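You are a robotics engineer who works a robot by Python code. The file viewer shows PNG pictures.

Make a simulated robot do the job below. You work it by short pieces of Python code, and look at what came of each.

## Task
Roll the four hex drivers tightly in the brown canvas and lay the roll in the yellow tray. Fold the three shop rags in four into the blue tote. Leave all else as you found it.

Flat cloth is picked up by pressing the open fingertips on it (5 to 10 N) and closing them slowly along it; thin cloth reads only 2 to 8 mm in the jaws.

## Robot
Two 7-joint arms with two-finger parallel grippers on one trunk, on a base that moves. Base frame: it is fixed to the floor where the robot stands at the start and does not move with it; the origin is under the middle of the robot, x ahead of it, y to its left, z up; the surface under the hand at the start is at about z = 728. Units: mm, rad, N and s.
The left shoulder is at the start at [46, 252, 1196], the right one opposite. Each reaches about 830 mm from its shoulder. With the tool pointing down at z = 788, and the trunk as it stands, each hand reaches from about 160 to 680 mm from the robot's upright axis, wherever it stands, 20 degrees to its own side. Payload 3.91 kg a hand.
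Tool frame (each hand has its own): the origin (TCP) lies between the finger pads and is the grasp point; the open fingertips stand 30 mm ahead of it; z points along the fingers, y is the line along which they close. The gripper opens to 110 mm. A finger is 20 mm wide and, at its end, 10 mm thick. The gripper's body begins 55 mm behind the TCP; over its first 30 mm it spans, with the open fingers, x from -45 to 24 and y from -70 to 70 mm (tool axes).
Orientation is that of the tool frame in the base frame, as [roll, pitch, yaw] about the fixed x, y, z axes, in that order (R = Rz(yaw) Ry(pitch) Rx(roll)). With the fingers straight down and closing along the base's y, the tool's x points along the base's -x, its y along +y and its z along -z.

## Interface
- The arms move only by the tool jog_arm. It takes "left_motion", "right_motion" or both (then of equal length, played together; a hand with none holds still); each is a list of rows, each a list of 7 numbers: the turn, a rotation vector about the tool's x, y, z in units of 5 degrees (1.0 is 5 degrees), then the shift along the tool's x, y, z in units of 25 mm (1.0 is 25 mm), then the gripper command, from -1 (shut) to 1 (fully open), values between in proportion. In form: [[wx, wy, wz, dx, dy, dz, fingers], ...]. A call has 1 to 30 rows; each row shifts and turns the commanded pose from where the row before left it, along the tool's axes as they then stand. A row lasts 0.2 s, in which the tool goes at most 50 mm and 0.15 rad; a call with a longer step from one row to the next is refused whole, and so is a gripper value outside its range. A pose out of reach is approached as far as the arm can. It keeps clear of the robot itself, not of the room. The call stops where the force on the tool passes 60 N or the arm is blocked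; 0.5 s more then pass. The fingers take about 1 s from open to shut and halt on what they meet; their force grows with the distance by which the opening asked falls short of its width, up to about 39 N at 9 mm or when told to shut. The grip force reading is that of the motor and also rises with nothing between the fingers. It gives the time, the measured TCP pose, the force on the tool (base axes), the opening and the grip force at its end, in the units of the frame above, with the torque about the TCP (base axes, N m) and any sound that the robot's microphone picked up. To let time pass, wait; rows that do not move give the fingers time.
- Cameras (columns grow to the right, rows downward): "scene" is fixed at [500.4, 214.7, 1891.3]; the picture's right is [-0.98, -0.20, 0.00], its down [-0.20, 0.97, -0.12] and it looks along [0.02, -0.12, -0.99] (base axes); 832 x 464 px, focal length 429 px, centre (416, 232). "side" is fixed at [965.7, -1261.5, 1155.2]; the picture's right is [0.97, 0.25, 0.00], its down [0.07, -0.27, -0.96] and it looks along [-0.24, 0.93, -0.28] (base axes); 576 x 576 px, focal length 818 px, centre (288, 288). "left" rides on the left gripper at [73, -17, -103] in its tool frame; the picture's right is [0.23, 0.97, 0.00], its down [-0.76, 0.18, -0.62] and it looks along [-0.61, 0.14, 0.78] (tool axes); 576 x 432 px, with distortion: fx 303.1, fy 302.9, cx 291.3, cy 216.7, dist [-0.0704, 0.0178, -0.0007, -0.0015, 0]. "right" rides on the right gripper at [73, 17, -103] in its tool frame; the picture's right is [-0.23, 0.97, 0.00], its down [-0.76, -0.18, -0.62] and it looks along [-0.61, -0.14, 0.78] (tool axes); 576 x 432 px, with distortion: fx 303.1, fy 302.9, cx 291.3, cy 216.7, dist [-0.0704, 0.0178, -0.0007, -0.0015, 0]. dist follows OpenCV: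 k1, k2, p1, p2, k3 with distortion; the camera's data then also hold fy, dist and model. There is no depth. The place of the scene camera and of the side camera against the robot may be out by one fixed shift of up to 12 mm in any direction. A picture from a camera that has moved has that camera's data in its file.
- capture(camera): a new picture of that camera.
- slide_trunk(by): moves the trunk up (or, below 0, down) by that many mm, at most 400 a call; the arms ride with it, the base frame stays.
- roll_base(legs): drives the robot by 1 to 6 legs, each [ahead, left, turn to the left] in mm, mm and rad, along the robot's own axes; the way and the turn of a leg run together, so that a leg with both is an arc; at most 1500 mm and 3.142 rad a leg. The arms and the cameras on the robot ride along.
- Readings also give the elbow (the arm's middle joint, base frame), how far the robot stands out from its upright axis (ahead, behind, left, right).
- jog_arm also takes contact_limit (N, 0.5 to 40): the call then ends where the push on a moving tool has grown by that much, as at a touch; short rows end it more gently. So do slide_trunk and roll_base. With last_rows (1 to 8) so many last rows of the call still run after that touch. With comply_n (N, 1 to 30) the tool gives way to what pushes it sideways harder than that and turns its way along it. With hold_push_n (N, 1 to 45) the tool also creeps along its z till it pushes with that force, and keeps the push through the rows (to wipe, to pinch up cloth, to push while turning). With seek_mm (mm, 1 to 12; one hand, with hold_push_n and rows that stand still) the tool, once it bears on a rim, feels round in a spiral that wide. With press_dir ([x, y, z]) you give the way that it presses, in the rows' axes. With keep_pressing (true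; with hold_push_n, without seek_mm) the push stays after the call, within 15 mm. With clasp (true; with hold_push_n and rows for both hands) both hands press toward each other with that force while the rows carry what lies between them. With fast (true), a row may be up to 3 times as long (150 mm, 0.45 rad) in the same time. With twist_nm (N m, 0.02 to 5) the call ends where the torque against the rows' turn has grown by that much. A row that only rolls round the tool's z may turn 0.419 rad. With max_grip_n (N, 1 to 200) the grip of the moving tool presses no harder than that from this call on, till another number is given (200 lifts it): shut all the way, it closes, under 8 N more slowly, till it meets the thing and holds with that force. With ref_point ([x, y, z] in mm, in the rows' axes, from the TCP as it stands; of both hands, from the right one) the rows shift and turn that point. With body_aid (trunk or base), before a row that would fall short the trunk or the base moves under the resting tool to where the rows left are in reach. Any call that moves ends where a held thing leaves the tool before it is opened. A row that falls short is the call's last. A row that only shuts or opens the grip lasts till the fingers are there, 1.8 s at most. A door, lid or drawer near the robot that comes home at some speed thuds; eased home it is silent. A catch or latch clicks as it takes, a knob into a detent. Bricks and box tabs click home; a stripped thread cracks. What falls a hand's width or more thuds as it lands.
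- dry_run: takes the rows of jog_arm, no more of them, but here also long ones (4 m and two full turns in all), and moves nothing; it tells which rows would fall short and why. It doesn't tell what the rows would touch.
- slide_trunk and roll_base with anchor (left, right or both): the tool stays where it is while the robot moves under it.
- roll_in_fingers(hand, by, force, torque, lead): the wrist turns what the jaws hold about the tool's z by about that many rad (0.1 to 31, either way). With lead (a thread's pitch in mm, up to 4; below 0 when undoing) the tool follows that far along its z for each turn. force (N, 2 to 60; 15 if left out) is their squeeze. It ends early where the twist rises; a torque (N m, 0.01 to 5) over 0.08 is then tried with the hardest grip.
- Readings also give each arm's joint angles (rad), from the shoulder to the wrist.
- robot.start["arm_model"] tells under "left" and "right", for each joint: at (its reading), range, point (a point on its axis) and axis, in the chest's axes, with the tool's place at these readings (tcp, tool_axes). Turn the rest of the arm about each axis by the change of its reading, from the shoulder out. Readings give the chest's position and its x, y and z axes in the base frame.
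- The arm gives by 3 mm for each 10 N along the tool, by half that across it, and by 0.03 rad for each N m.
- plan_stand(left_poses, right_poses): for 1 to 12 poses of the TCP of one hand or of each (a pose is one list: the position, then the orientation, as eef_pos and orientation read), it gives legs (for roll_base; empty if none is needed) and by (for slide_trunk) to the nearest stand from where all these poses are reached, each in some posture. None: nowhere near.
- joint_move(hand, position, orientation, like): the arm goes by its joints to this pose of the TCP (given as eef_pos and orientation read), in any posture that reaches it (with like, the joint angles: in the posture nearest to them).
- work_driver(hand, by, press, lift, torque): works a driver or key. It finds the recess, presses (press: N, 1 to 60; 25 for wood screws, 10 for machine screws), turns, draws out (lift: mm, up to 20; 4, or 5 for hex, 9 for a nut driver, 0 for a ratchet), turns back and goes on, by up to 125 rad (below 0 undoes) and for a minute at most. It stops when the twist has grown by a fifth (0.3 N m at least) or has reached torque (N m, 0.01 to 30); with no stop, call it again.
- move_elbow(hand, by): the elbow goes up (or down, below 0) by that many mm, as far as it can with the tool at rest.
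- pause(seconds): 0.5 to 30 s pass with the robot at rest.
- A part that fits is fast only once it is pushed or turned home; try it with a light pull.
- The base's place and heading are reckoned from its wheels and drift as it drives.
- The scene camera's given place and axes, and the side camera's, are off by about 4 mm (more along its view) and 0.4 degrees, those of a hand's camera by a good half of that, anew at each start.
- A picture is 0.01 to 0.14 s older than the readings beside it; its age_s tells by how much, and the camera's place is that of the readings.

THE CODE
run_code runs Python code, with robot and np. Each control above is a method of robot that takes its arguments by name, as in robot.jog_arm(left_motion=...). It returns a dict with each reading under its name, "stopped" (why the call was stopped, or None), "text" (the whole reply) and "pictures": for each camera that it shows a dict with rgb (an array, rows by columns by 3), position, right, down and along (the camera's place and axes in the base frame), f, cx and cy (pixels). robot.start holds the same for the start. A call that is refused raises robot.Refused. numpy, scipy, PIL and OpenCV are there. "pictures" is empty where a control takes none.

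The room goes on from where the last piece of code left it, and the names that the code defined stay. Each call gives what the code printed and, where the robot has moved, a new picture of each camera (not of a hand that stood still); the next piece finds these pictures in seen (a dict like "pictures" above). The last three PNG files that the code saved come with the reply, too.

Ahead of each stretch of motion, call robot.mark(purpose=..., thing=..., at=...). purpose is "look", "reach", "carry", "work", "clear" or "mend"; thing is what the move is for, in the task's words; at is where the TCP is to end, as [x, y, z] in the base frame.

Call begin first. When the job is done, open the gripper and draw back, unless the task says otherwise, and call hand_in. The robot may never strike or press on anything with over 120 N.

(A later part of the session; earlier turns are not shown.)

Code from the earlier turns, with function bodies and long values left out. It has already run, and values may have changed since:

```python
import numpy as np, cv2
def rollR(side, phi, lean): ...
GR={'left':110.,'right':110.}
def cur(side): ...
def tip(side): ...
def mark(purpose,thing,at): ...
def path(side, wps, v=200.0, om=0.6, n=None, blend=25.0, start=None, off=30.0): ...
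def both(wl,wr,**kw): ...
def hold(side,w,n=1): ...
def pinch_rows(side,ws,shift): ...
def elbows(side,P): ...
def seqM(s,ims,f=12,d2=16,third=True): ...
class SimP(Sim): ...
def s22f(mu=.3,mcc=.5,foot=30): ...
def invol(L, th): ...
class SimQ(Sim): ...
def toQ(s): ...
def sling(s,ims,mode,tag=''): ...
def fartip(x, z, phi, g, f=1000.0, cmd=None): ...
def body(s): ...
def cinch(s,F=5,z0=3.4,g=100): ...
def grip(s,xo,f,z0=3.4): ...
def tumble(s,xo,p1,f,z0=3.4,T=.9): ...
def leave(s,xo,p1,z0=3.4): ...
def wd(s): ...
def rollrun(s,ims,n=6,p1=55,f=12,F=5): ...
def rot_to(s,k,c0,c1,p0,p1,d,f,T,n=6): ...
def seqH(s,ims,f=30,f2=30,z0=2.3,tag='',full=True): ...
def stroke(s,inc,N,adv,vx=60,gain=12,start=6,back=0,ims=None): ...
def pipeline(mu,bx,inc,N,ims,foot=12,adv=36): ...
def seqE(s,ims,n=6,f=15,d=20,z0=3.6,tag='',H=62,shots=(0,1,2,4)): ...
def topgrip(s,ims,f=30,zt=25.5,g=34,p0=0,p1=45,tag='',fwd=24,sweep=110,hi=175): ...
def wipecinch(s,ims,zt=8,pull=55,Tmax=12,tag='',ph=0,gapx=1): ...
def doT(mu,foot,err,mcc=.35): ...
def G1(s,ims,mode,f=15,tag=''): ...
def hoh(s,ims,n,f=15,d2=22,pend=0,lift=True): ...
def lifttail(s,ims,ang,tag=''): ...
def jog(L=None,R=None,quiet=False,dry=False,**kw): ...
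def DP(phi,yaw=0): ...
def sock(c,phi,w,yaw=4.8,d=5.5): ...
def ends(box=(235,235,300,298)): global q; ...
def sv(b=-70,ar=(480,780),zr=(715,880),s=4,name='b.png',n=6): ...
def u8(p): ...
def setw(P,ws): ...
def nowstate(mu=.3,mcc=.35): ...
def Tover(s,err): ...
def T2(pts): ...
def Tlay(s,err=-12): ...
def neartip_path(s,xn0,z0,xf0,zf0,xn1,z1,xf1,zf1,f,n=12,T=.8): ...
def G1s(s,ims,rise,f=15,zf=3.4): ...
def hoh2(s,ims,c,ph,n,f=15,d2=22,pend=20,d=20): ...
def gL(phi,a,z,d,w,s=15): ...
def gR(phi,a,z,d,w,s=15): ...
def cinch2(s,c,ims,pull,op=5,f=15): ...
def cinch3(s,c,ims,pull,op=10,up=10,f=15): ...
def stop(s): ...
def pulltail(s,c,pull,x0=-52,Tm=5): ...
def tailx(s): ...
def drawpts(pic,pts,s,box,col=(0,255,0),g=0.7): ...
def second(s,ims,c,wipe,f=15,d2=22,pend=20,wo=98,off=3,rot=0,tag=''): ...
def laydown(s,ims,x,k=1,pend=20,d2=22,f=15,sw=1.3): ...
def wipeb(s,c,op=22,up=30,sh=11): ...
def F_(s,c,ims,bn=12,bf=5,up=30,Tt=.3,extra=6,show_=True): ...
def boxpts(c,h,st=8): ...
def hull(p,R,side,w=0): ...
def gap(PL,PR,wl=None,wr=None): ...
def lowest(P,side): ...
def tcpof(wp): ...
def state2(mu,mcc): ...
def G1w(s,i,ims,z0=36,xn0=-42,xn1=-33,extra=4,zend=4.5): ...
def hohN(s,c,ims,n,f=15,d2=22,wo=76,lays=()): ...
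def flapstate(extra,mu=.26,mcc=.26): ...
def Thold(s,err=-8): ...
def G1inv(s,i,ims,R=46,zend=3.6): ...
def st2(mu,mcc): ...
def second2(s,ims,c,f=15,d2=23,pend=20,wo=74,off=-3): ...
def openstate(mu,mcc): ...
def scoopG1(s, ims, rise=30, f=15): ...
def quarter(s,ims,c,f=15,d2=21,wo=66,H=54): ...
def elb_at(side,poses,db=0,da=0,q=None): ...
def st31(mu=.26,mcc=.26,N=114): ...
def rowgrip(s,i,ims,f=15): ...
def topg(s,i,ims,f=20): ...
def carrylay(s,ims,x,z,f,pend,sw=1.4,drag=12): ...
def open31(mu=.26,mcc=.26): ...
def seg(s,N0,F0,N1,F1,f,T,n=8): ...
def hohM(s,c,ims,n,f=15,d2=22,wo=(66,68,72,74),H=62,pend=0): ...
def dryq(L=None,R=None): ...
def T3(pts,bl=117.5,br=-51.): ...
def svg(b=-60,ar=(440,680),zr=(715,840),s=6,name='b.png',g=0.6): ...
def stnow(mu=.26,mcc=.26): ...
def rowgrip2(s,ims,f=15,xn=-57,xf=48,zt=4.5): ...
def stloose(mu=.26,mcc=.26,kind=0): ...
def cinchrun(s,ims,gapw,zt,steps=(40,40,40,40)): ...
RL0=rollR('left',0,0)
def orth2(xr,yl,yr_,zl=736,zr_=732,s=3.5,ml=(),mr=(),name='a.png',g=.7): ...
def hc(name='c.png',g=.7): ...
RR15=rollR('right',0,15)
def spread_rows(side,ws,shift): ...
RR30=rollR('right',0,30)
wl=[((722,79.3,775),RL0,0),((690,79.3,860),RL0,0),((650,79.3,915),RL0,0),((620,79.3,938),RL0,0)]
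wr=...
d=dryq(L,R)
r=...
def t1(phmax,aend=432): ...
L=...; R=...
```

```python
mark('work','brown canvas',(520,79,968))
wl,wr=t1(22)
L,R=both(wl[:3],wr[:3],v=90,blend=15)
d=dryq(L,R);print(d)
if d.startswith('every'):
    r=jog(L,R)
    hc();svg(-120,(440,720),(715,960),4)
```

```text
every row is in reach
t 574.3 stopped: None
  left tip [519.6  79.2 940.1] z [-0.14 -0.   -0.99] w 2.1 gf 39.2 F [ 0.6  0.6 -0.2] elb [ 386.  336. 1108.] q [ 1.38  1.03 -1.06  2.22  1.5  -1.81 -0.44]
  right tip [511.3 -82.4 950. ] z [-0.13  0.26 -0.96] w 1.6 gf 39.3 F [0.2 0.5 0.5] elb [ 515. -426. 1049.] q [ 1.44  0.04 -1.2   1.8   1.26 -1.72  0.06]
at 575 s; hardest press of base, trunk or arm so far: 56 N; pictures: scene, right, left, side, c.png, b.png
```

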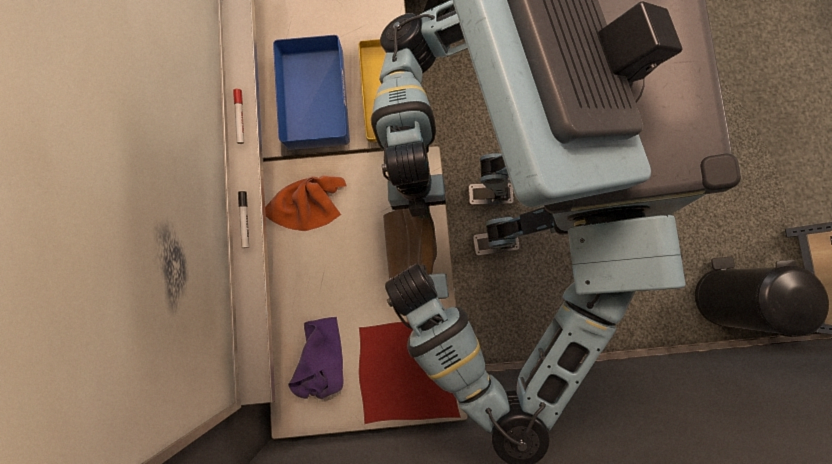

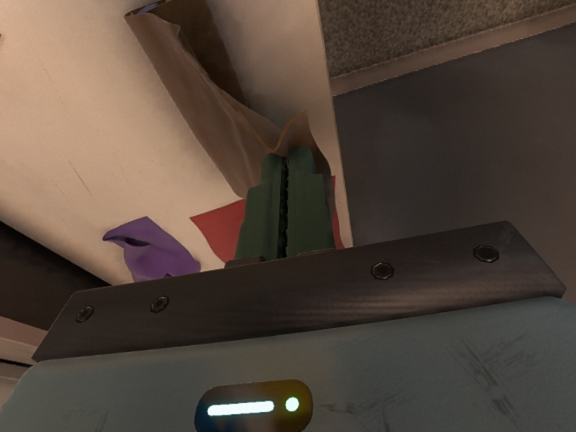

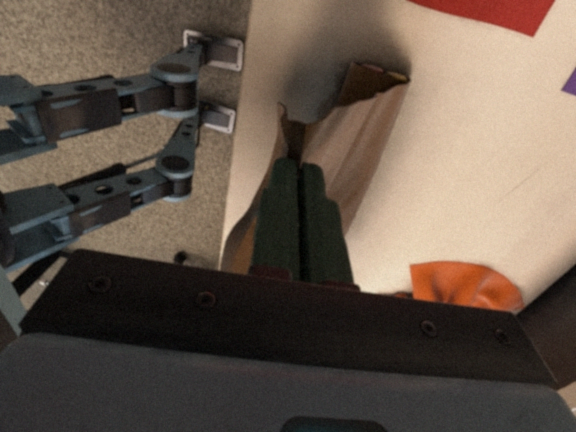

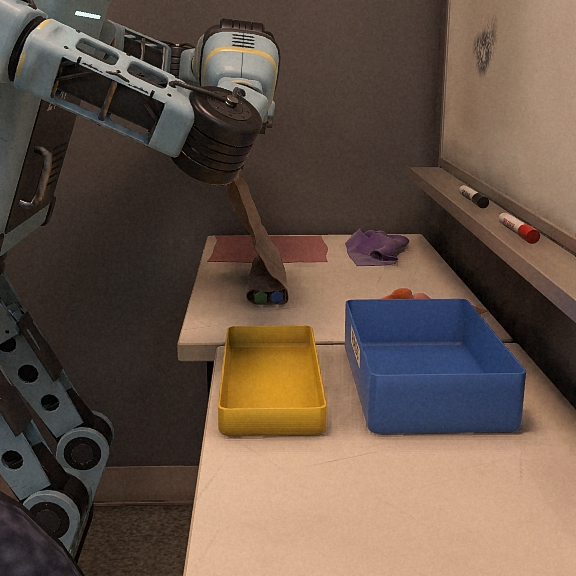

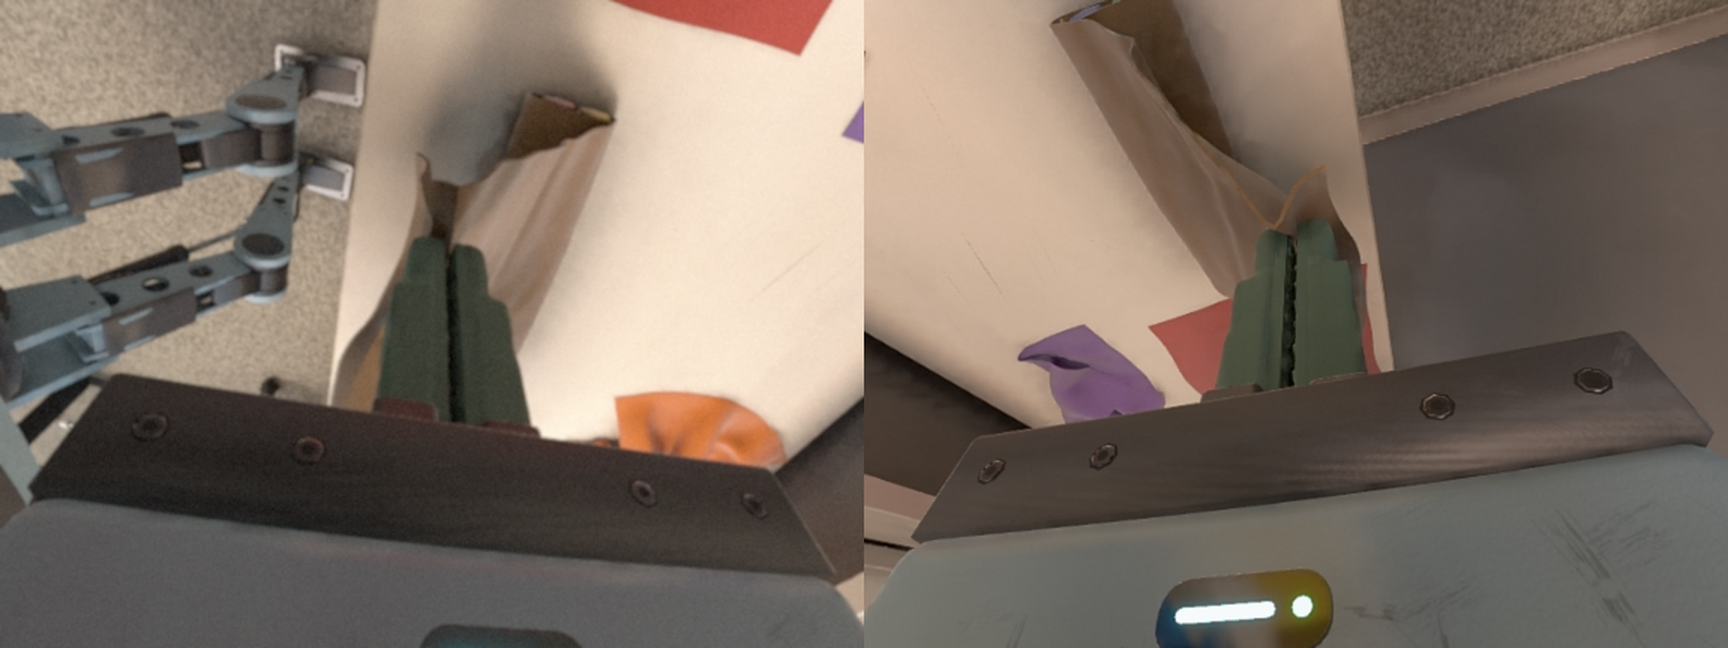

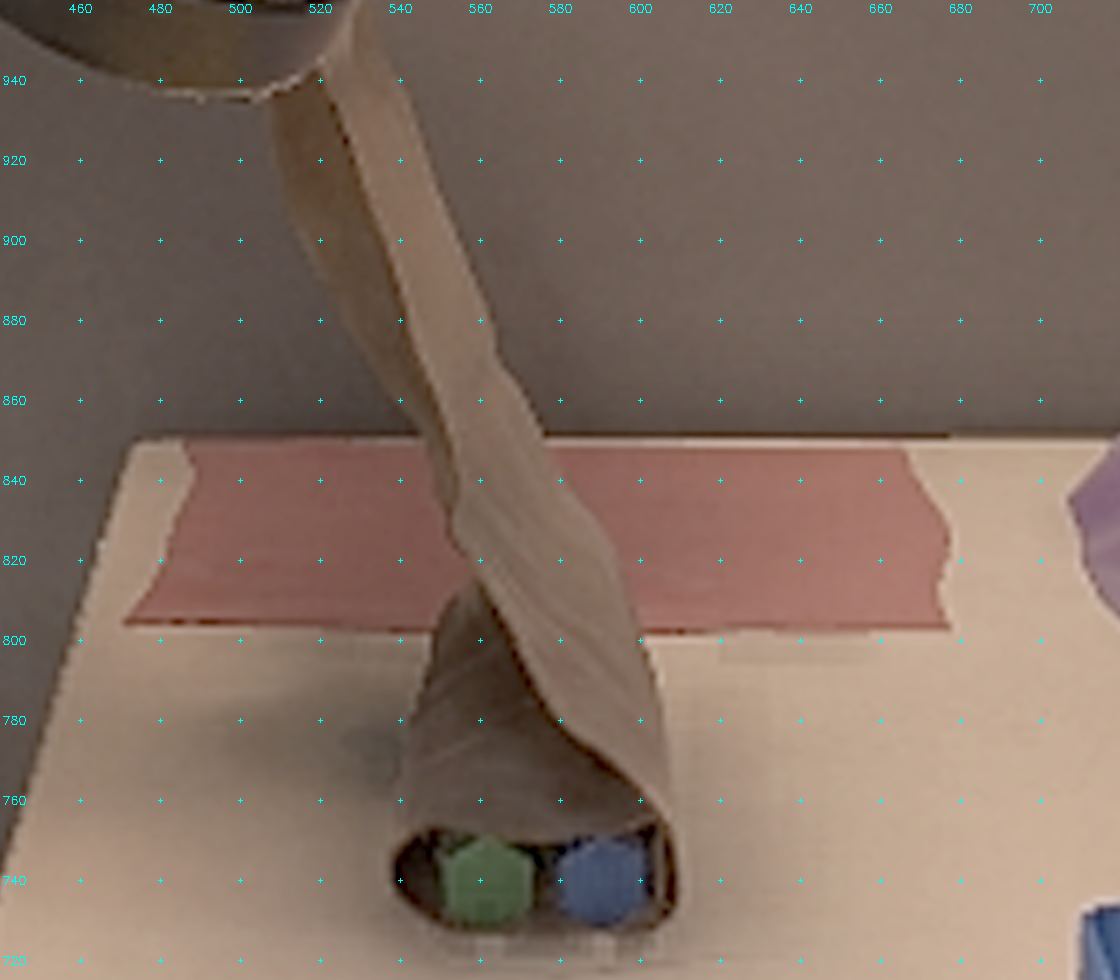

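```python
mark('work','brown canvas',(440,79,780))
wl=[];wr=[]
for th in (37,49):
    t=np.radians(th);ph=22*th/70
    wl.append(((606-203*np.sin(t),79.3,754+203*np.cos(t)),rollR('left',ph,0),0))
    wr.append(((604-218*np.sin(t),-82,750+218*np.cos(t)),rollR('right',ph,15),0))
for (al,zl,ar,zr) in ((432,840,419,841),(422,795,407,795),(424,755,409,752)):
    wl.append(((al,79.3,zl),rollR('left',22,0),0));wr.append(((ar,-82,zr),rollR('right',22,15),0))
L,R=both(wl,wr,v=100,blend=15)
d=dryq(L,R);print(d,elbows('left',L)[:,1].max())
if d.startswith('every'):
    r=jog(L,R)
    hc();svg(-120,(380,660),(690,860),4)
```

```text
every row is in reach 346.13941929374283
t 577.9 stopped: None
  left tip [424.   79.2 754.1] z [-0.37  0.   -0.93] w 2.1 gf 38.4 F [ 0.5  0.8 -0.1] elb [ 345.  329. 1041.] q [ 1.02  1.   -1.3   2.08  1.25 -1.55 -0.54]
  right tip [407.  -82.3 752.3] z [-0.36  0.25 -0.9 ] w 1.6 gf 38.9 F [0.  0.4 0.2] elb [ 436. -442.  944.] q [ 1.06  0.1  -1.43  1.66  1.12 -1.44 -0.06]
at 578 s; hardest press of base, trunk or arm so far: 56 N; pictures: scene, right, left, side, c.png, b.png
```

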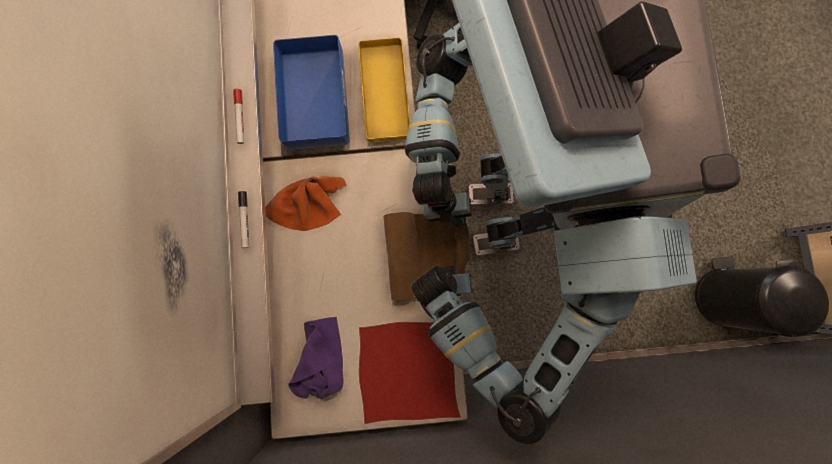

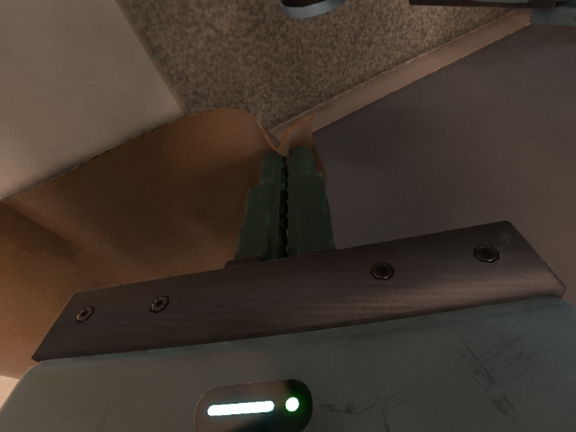

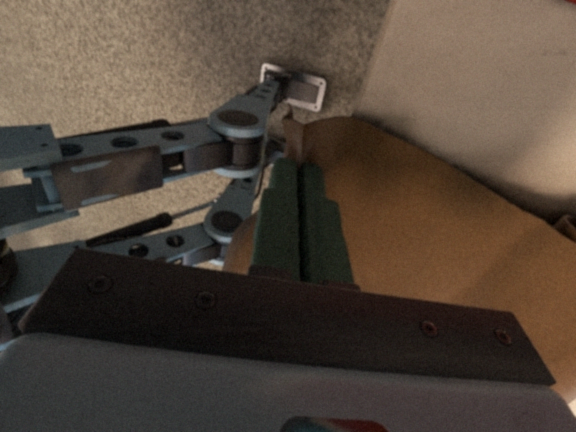

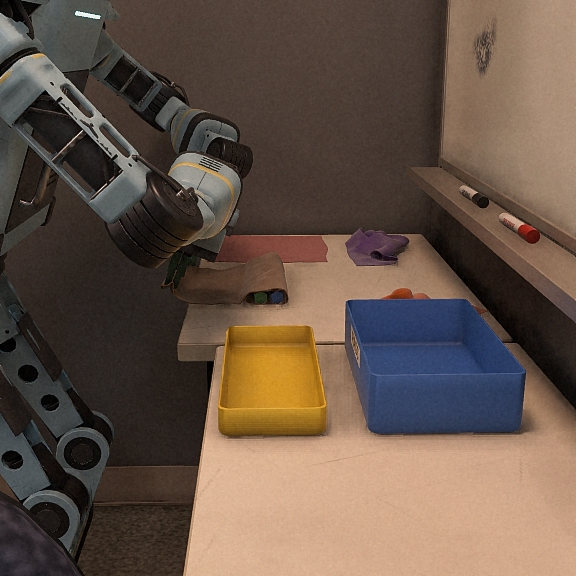

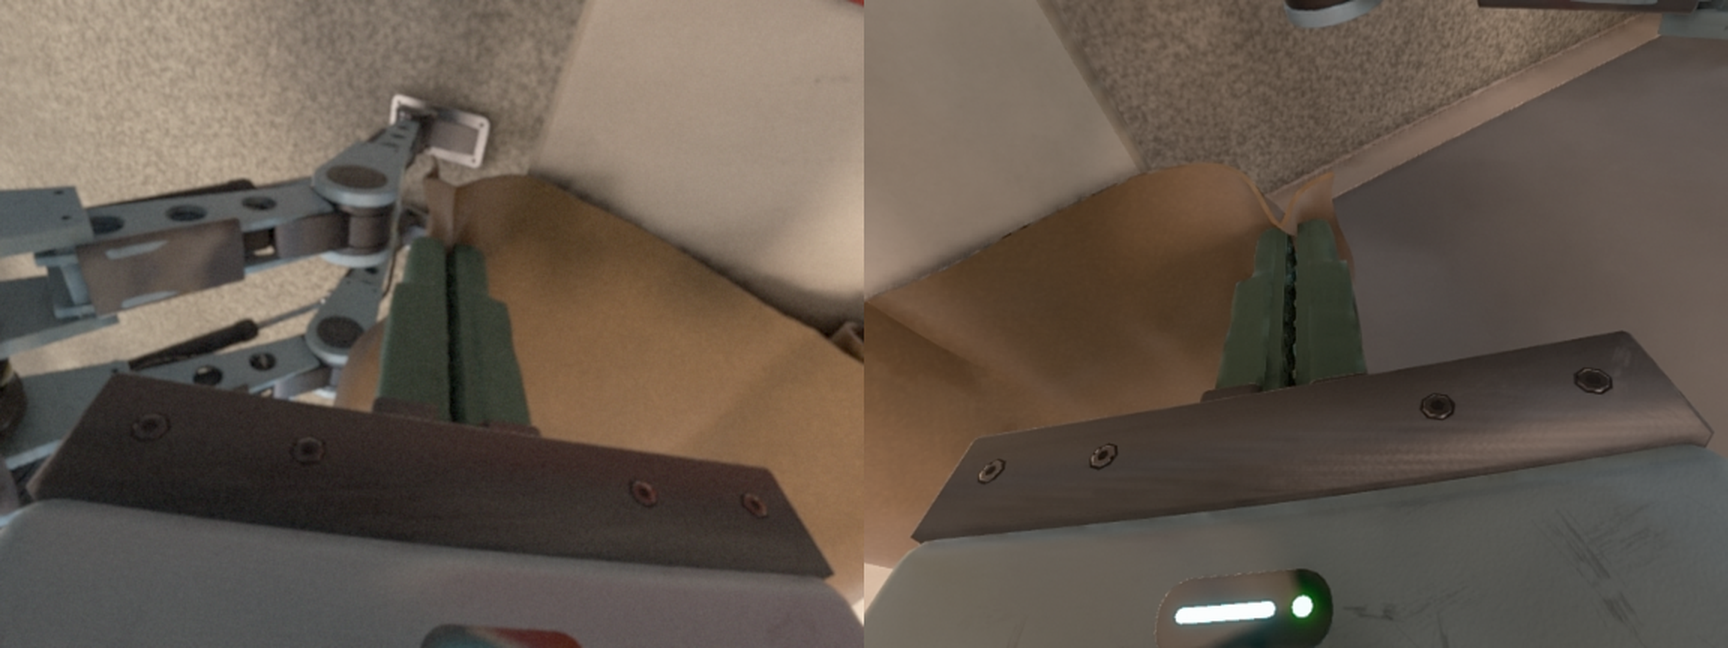

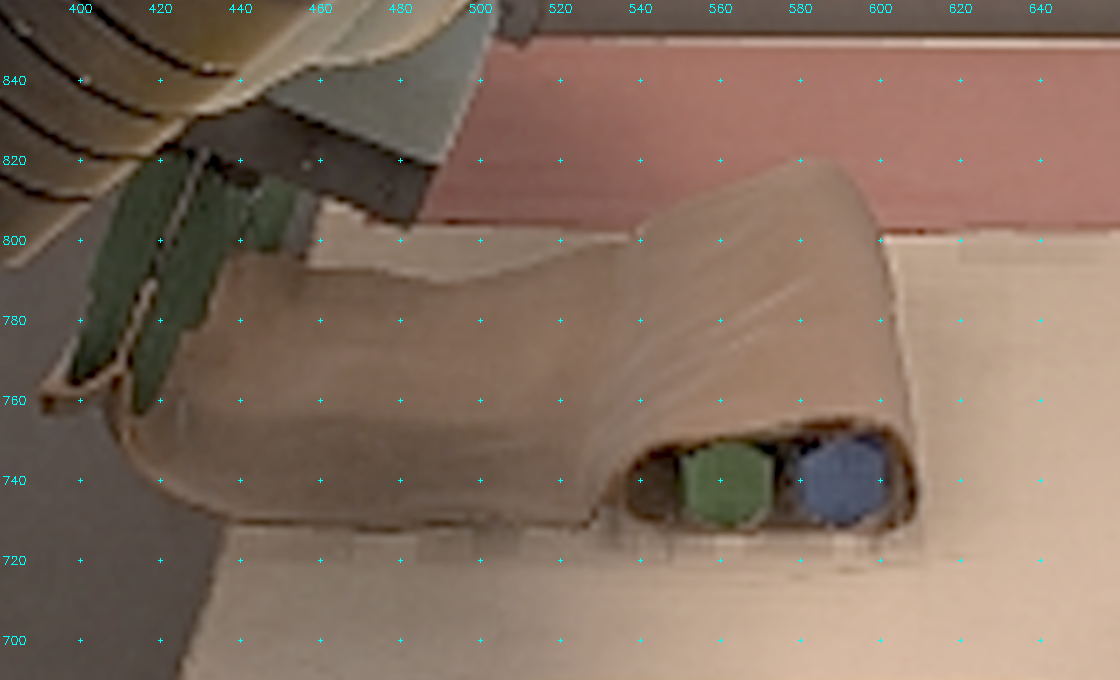

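```python
mark('reach','brown canvas',(585,68,805))
RR0=rollR('right',0,0)
tl=tip('left');tr_=tip('right')
L0=hold('left',25,2);R0=hold('right',25,2)
GR0=dict(GR);GR['left']=25;GR['right']=25
wl=[(tl+np.array([6,0,35]),rollR('left',18,0),40),((510,73,805),rollR('left',8,0),70),((585,68,790),RL0,84),((587,68,776),RL0,84)]
wr=[(tr_+np.array([6,0,35]),rollR('right',18,13),40),((505,-83,802),rollR('right',8,6),70),((586,-84,786),RR0,84),((588,-84,772),RR0,84)]
L,R=both(wl,wr,v=150,blend=20)
GR.update(GR0)
L=L0+L;R=R0+R
d=dryq(L,R);print(d,gap(L,R).min(),elbows('left',L)[:,1].max())
if d.startswith('every'):
    r=jog(L,R)
    hc();svg(-120,(420,680),(700,820),6)
    orth2((480,660),(30,150),(-160,-40),zl=742,zr_=739,s=5,ml=[tip('left')],mr=[tip('right')])
```

```text
every row is in reach 62.0 337.07034334855314
t 581.0 stopped: None
  left tip [587.4  68.2 777.1] z [-0. -0. -1.] w 84.5 gf 0.0 F [0.8 1.4 0.5] elb [ 390.  302. 1044.] q [ 1.17  0.88 -1.23  1.89  1.05 -1.46 -0.61]
  right tip [588.8 -84.7 771.7] z [-0. -0. -1.] w 83.7 gf 0.2 F [0.1 0.2 0.6] elb [ 493. -375. 1022.] q [ 1.35 -0.11 -1.47  1.24  0.99 -1.53 -0.24]
at 581 s; hardest press of base, trunk or arm so far: 56 N; pictures: scene, right, left, side, c.png, b.png, a.png
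```

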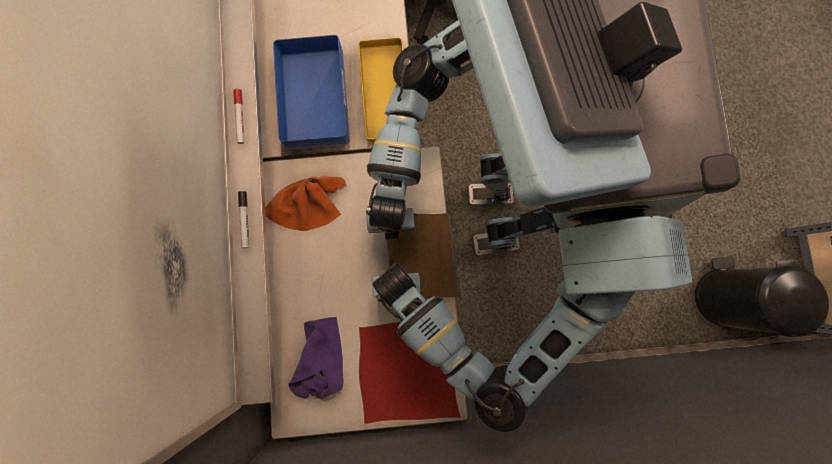

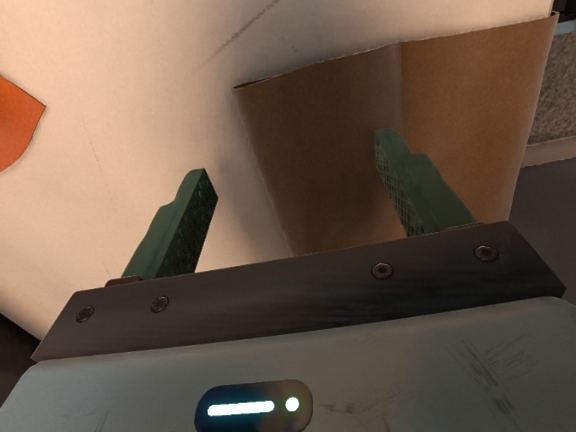

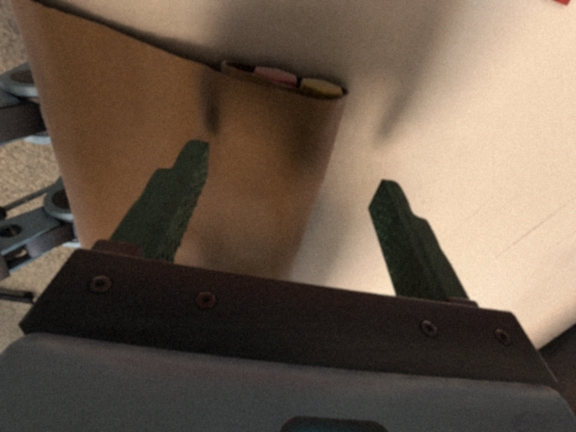

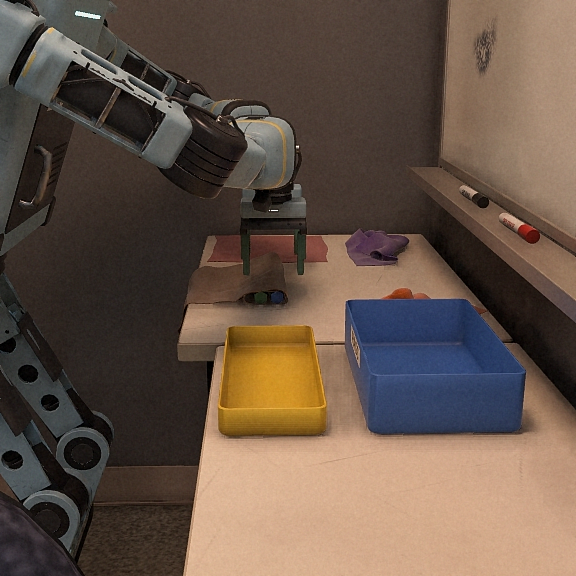

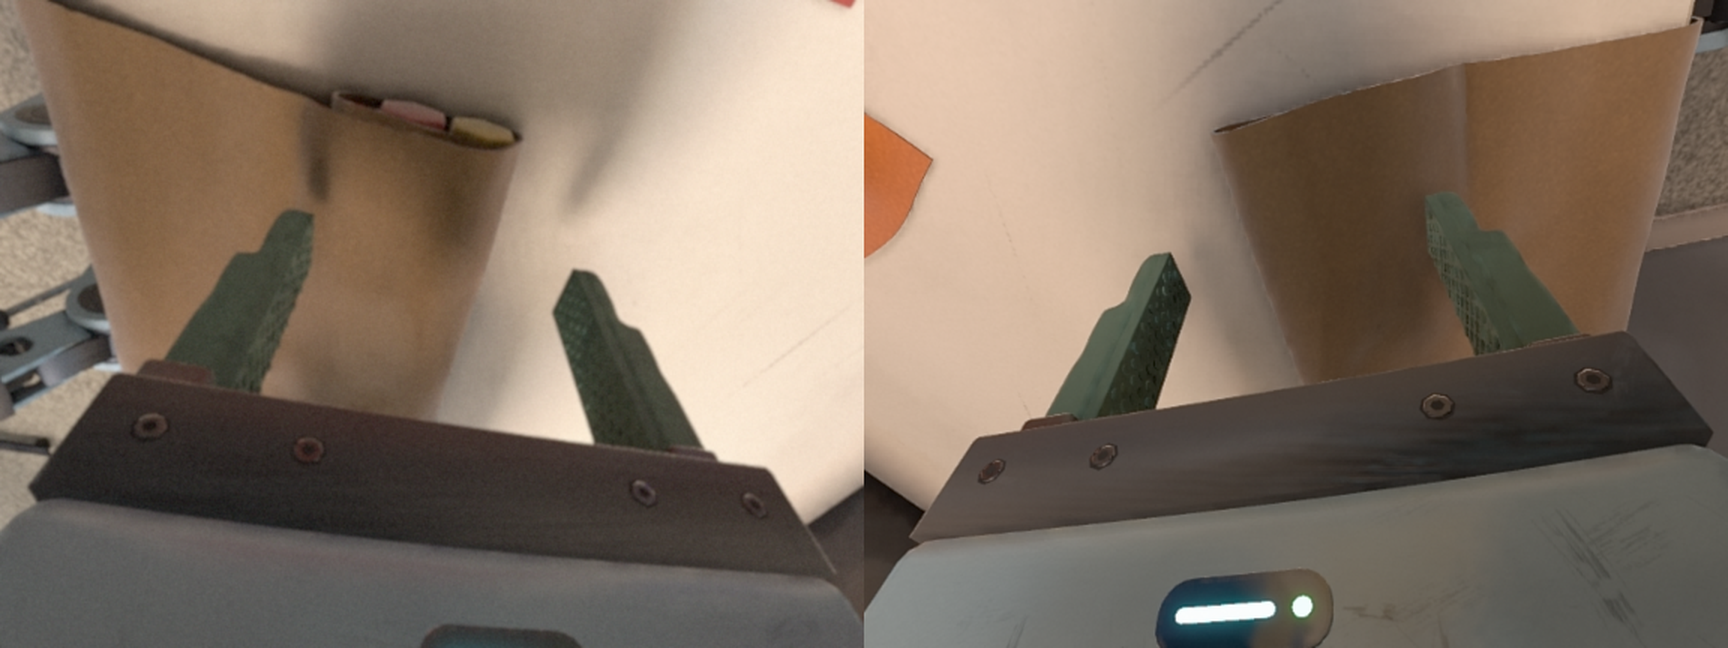

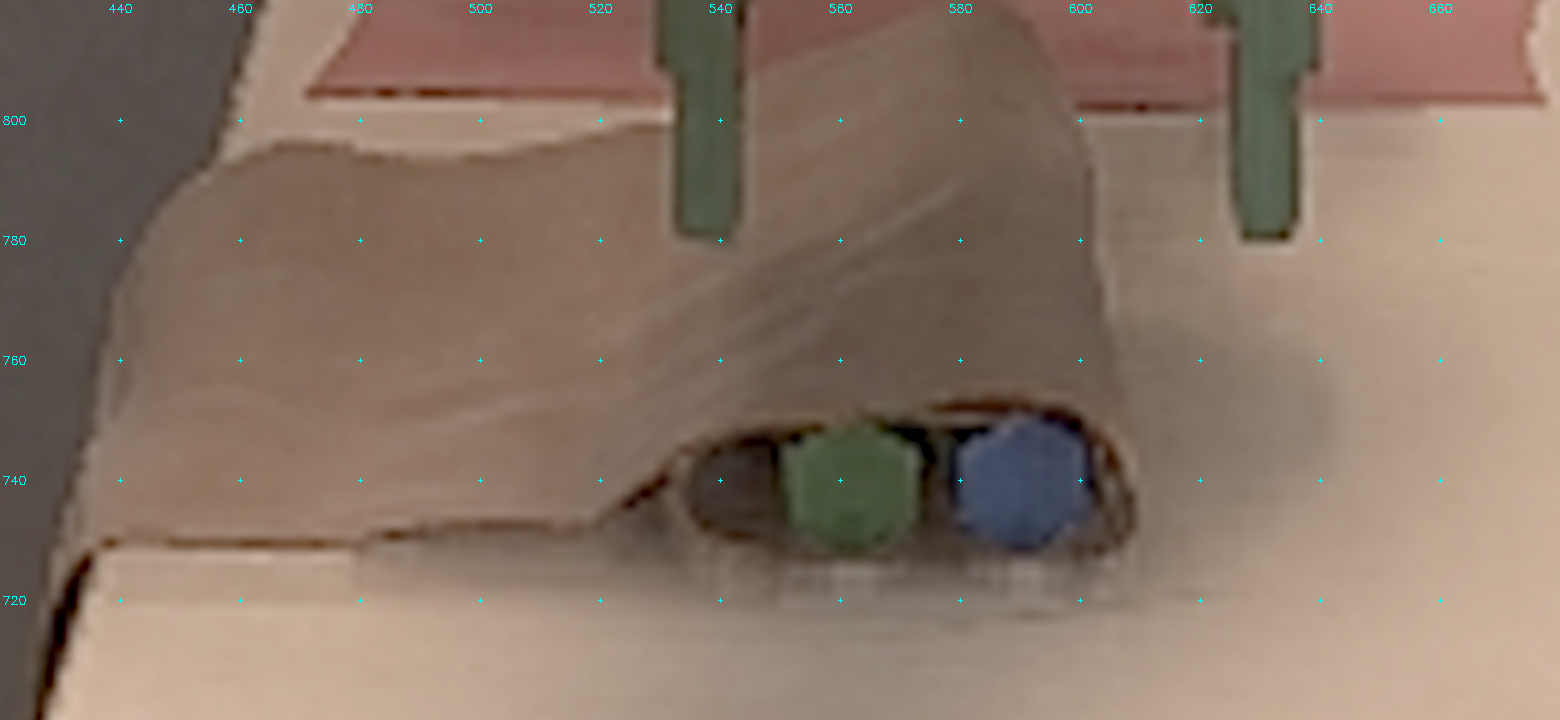

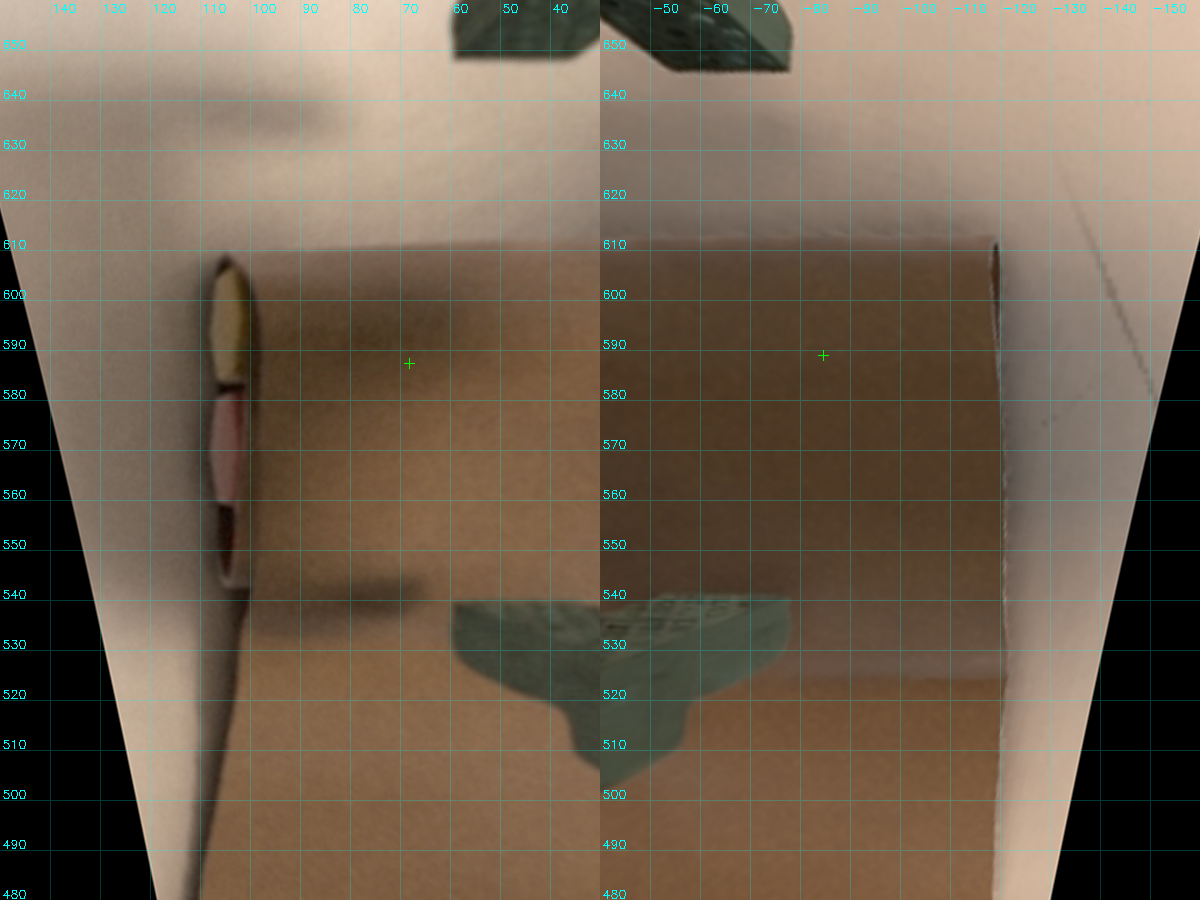

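```python
mark('work','brown canvas',(596,66,766))
L,R=both([((595.5,67,762),RL0,84)],[((591.2,-84,757),RR0,84)],v=60)
r=jog(L,R,quiet=True)
L,R=both([((595.5,67,736),RL0,84)],[((591.2,-84,730.6),RR0,84)],v=25)
d=dryq(L,R);print(d)
r=jog(L,R,contact_limit=6)
hc();svg(-120,(480,680),(710,800),7)
orth2((480,660),(30,150),(-160,-40),zl=742,zr_=739,s=5,ml=[tip('left')],mr=[tip('right')])
```

```text
every row is in reach
t 583.6 stopped: None
  left tip [594.6  66.8 737.5] z [-0.01 -0.   -1.  ] w 84.5 gf 0.1 F [-0.2  0.8  2.4] elb [ 393.  289. 1027.] q [ 1.13  0.83 -1.26  1.78  1.01 -1.4  -0.66]
  right tip [591. -84. 731.] z [-0.    0.01 -1.  ] w 83.7 gf 0.7 F [-0.2  0.8  1. ] elb [ 481. -368. 1007.] q [ 1.3  -0.13 -1.5   1.13  0.95 -1.44 -0.29]
at 584 s; hardest press of base, trunk or arm so far: 56 N; pictures: scene, right, left, side, c.png, b.png, a.png
```

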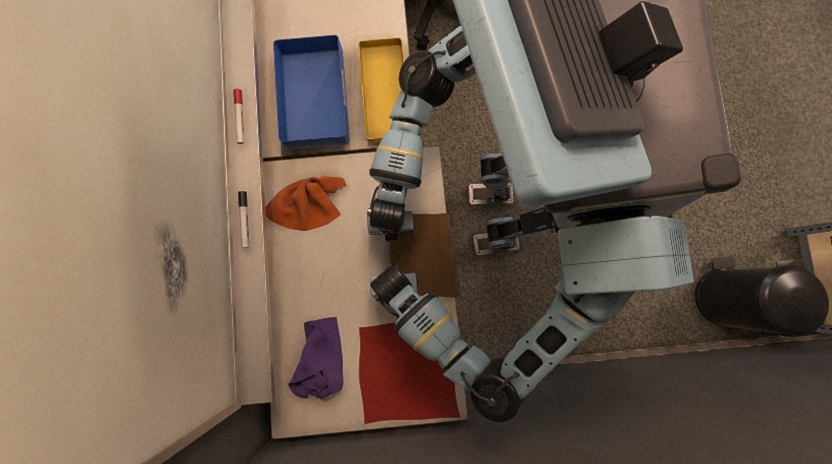

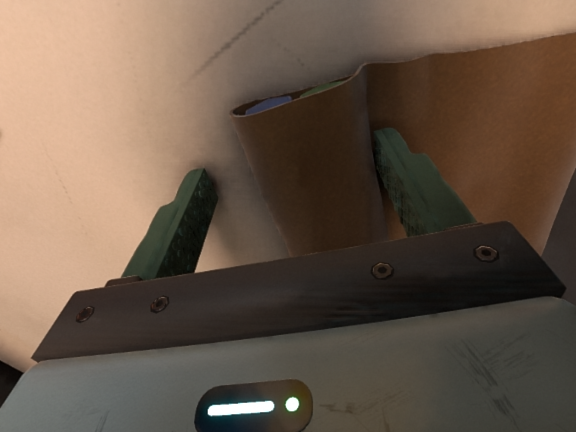

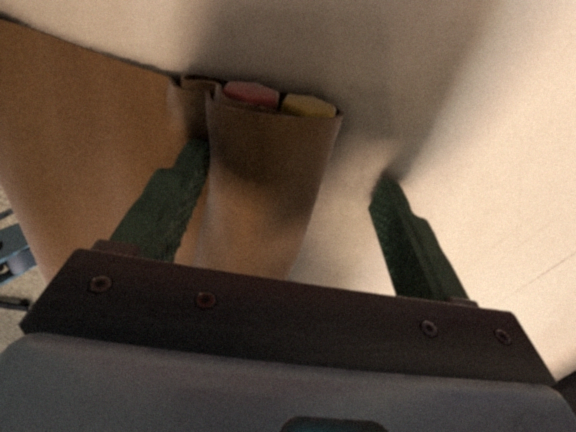

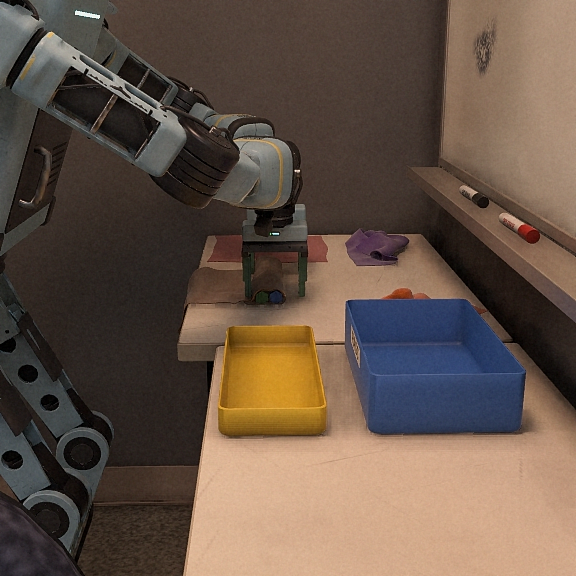

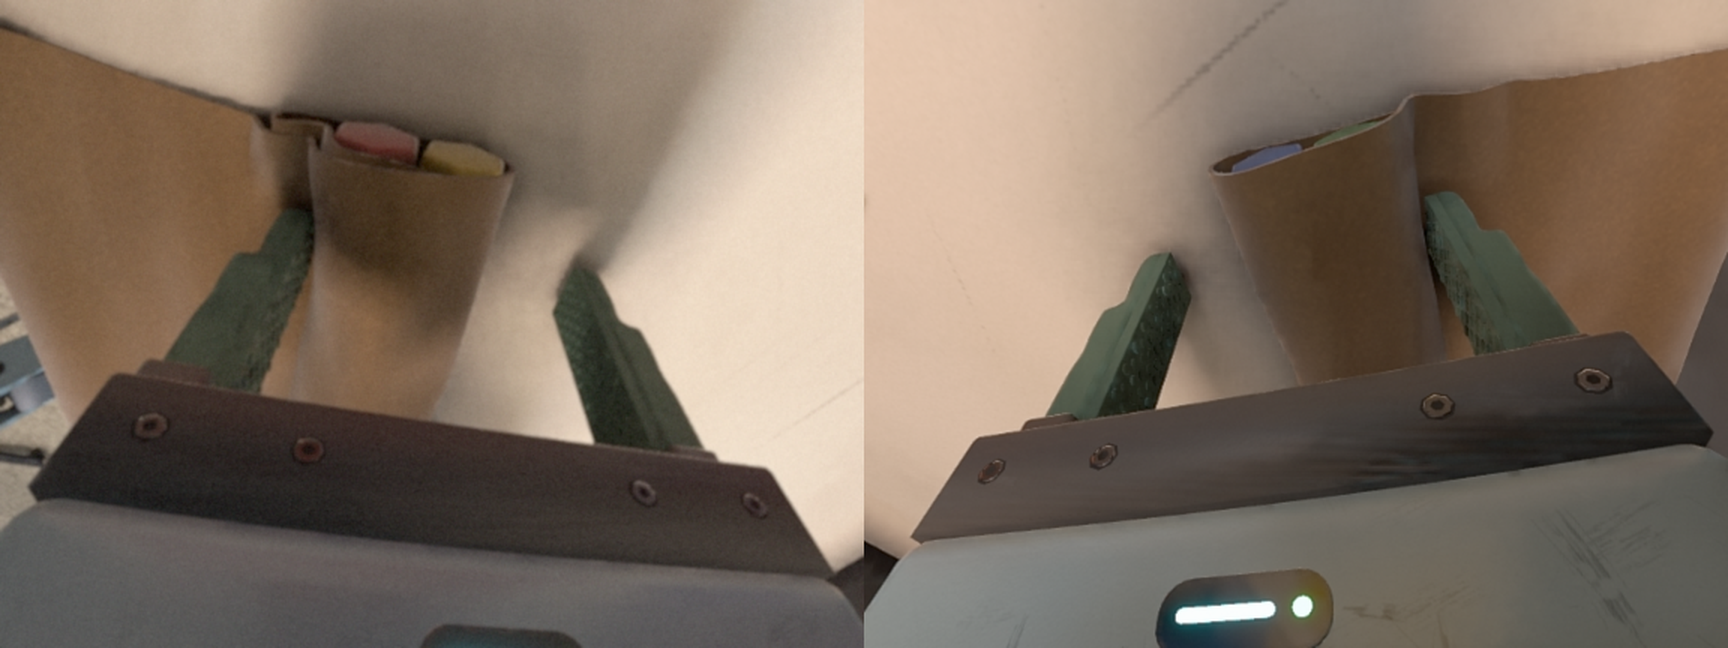

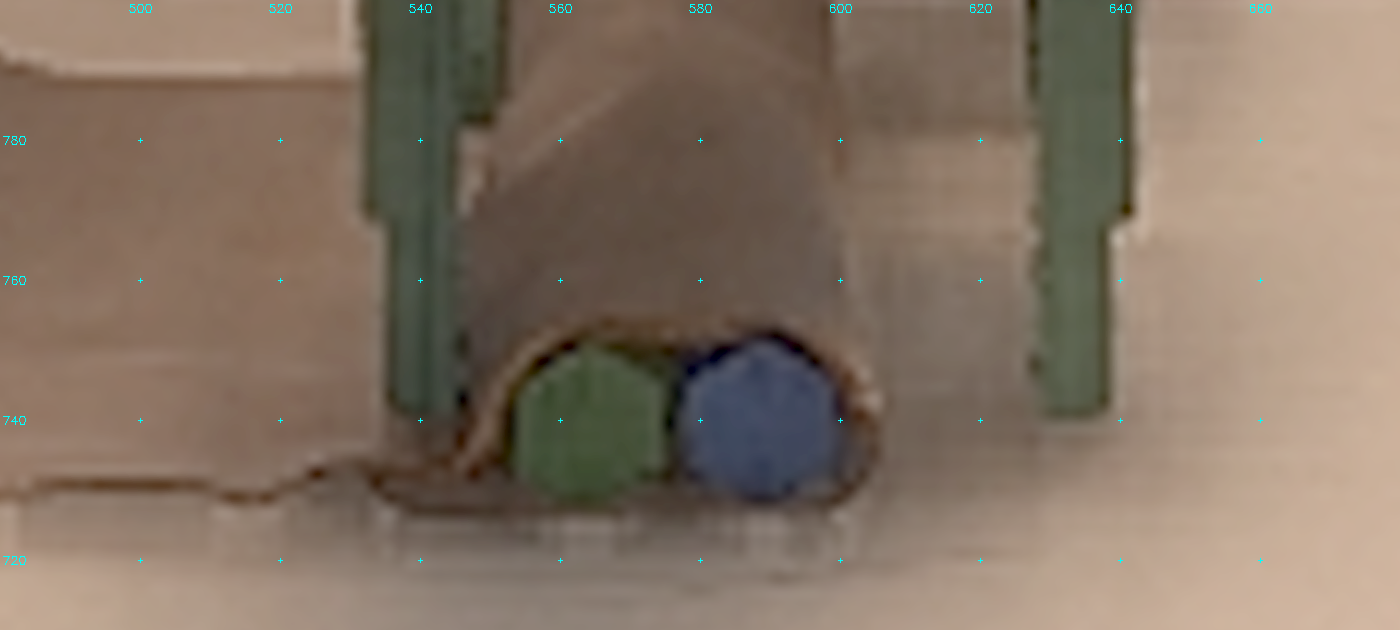

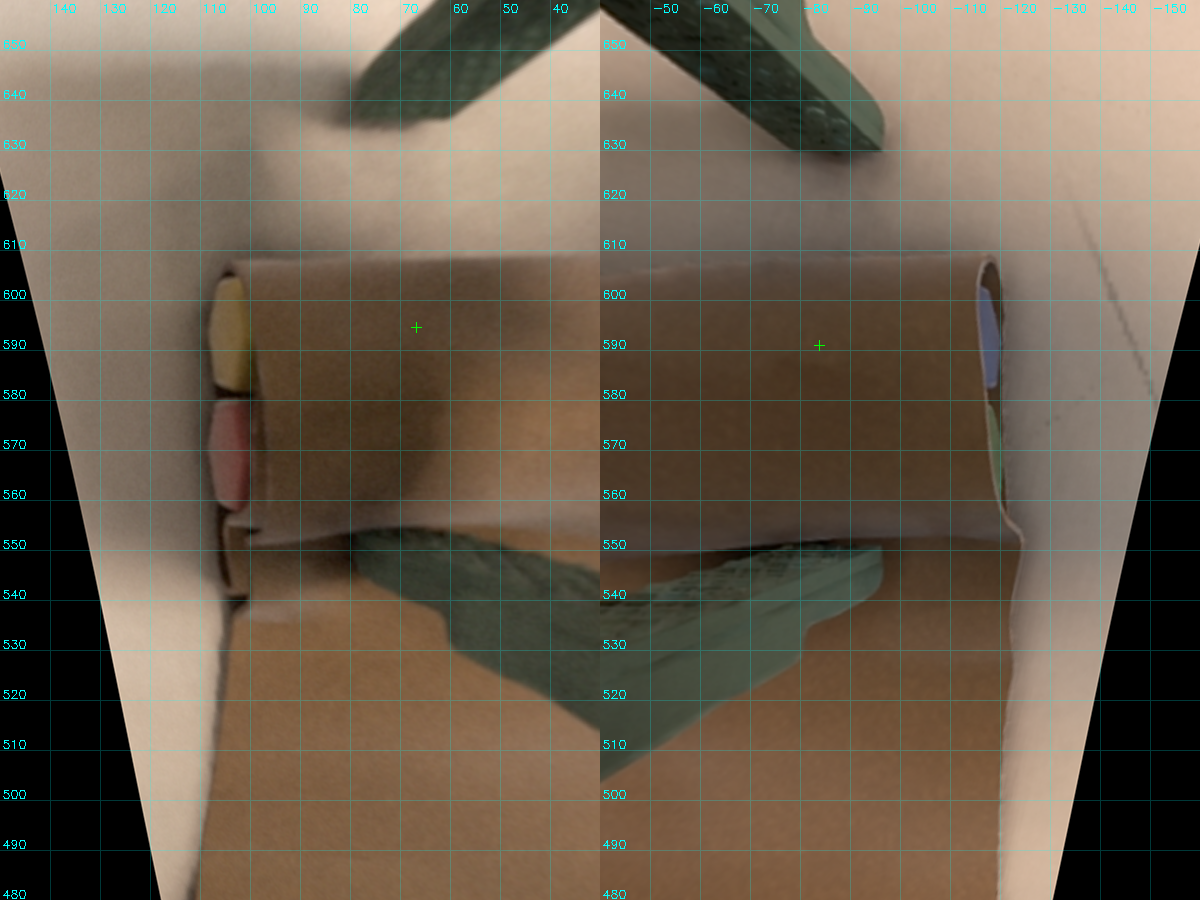

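```python
mark('work','brown canvas',(578,67,767))
def close_rows(side,ws,wend,shift):
    p,Rm=cur(side);w0=GR[side];out=[]
    for w in ws:
        f=min(1,(w0-max(w,wend))/(w0-wend));out.append((p+np.array(shift,float)*f,Rm,w))
    return out
ws=[74,64,57,52,47,42,0,0]
L=close_rows('left',ws,48,(-16.3,0,-1.2));R=close_rows('right',ws,48,(-15,0,-0.6))
r=jog(L,R,max_grip_n=200)
hc();svg(-120,(480,680),(710,800),7)
```

```text
t 585.8 stopped: stopped in row 6 (right hand): the held thing left the tool; the commanded pose is now the measured one
  left tip [578.3  66.9 737.1] z [-0. -0. -1.] w 46.0 gf 17.5 F [0.6 0.8 1.3] elb [ 385.  296. 1028.] q [ 1.11  0.86 -1.26  1.84  0.99 -1.39 -0.63]
  right tip [575.3 -83.7 730.9] z [-0.    0.01 -1.  ] w 41.9 gf 1.0 F [-0.   0.9  1.9] elb [ 479. -373. 1002.] q [ 1.28 -0.11 -1.51  1.2   0.93 -1.46 -0.25]
at 586 s; hardest press of base, trunk or arm so far: 56 N; pictures: scene, right, left, side, c.png, b.png
```

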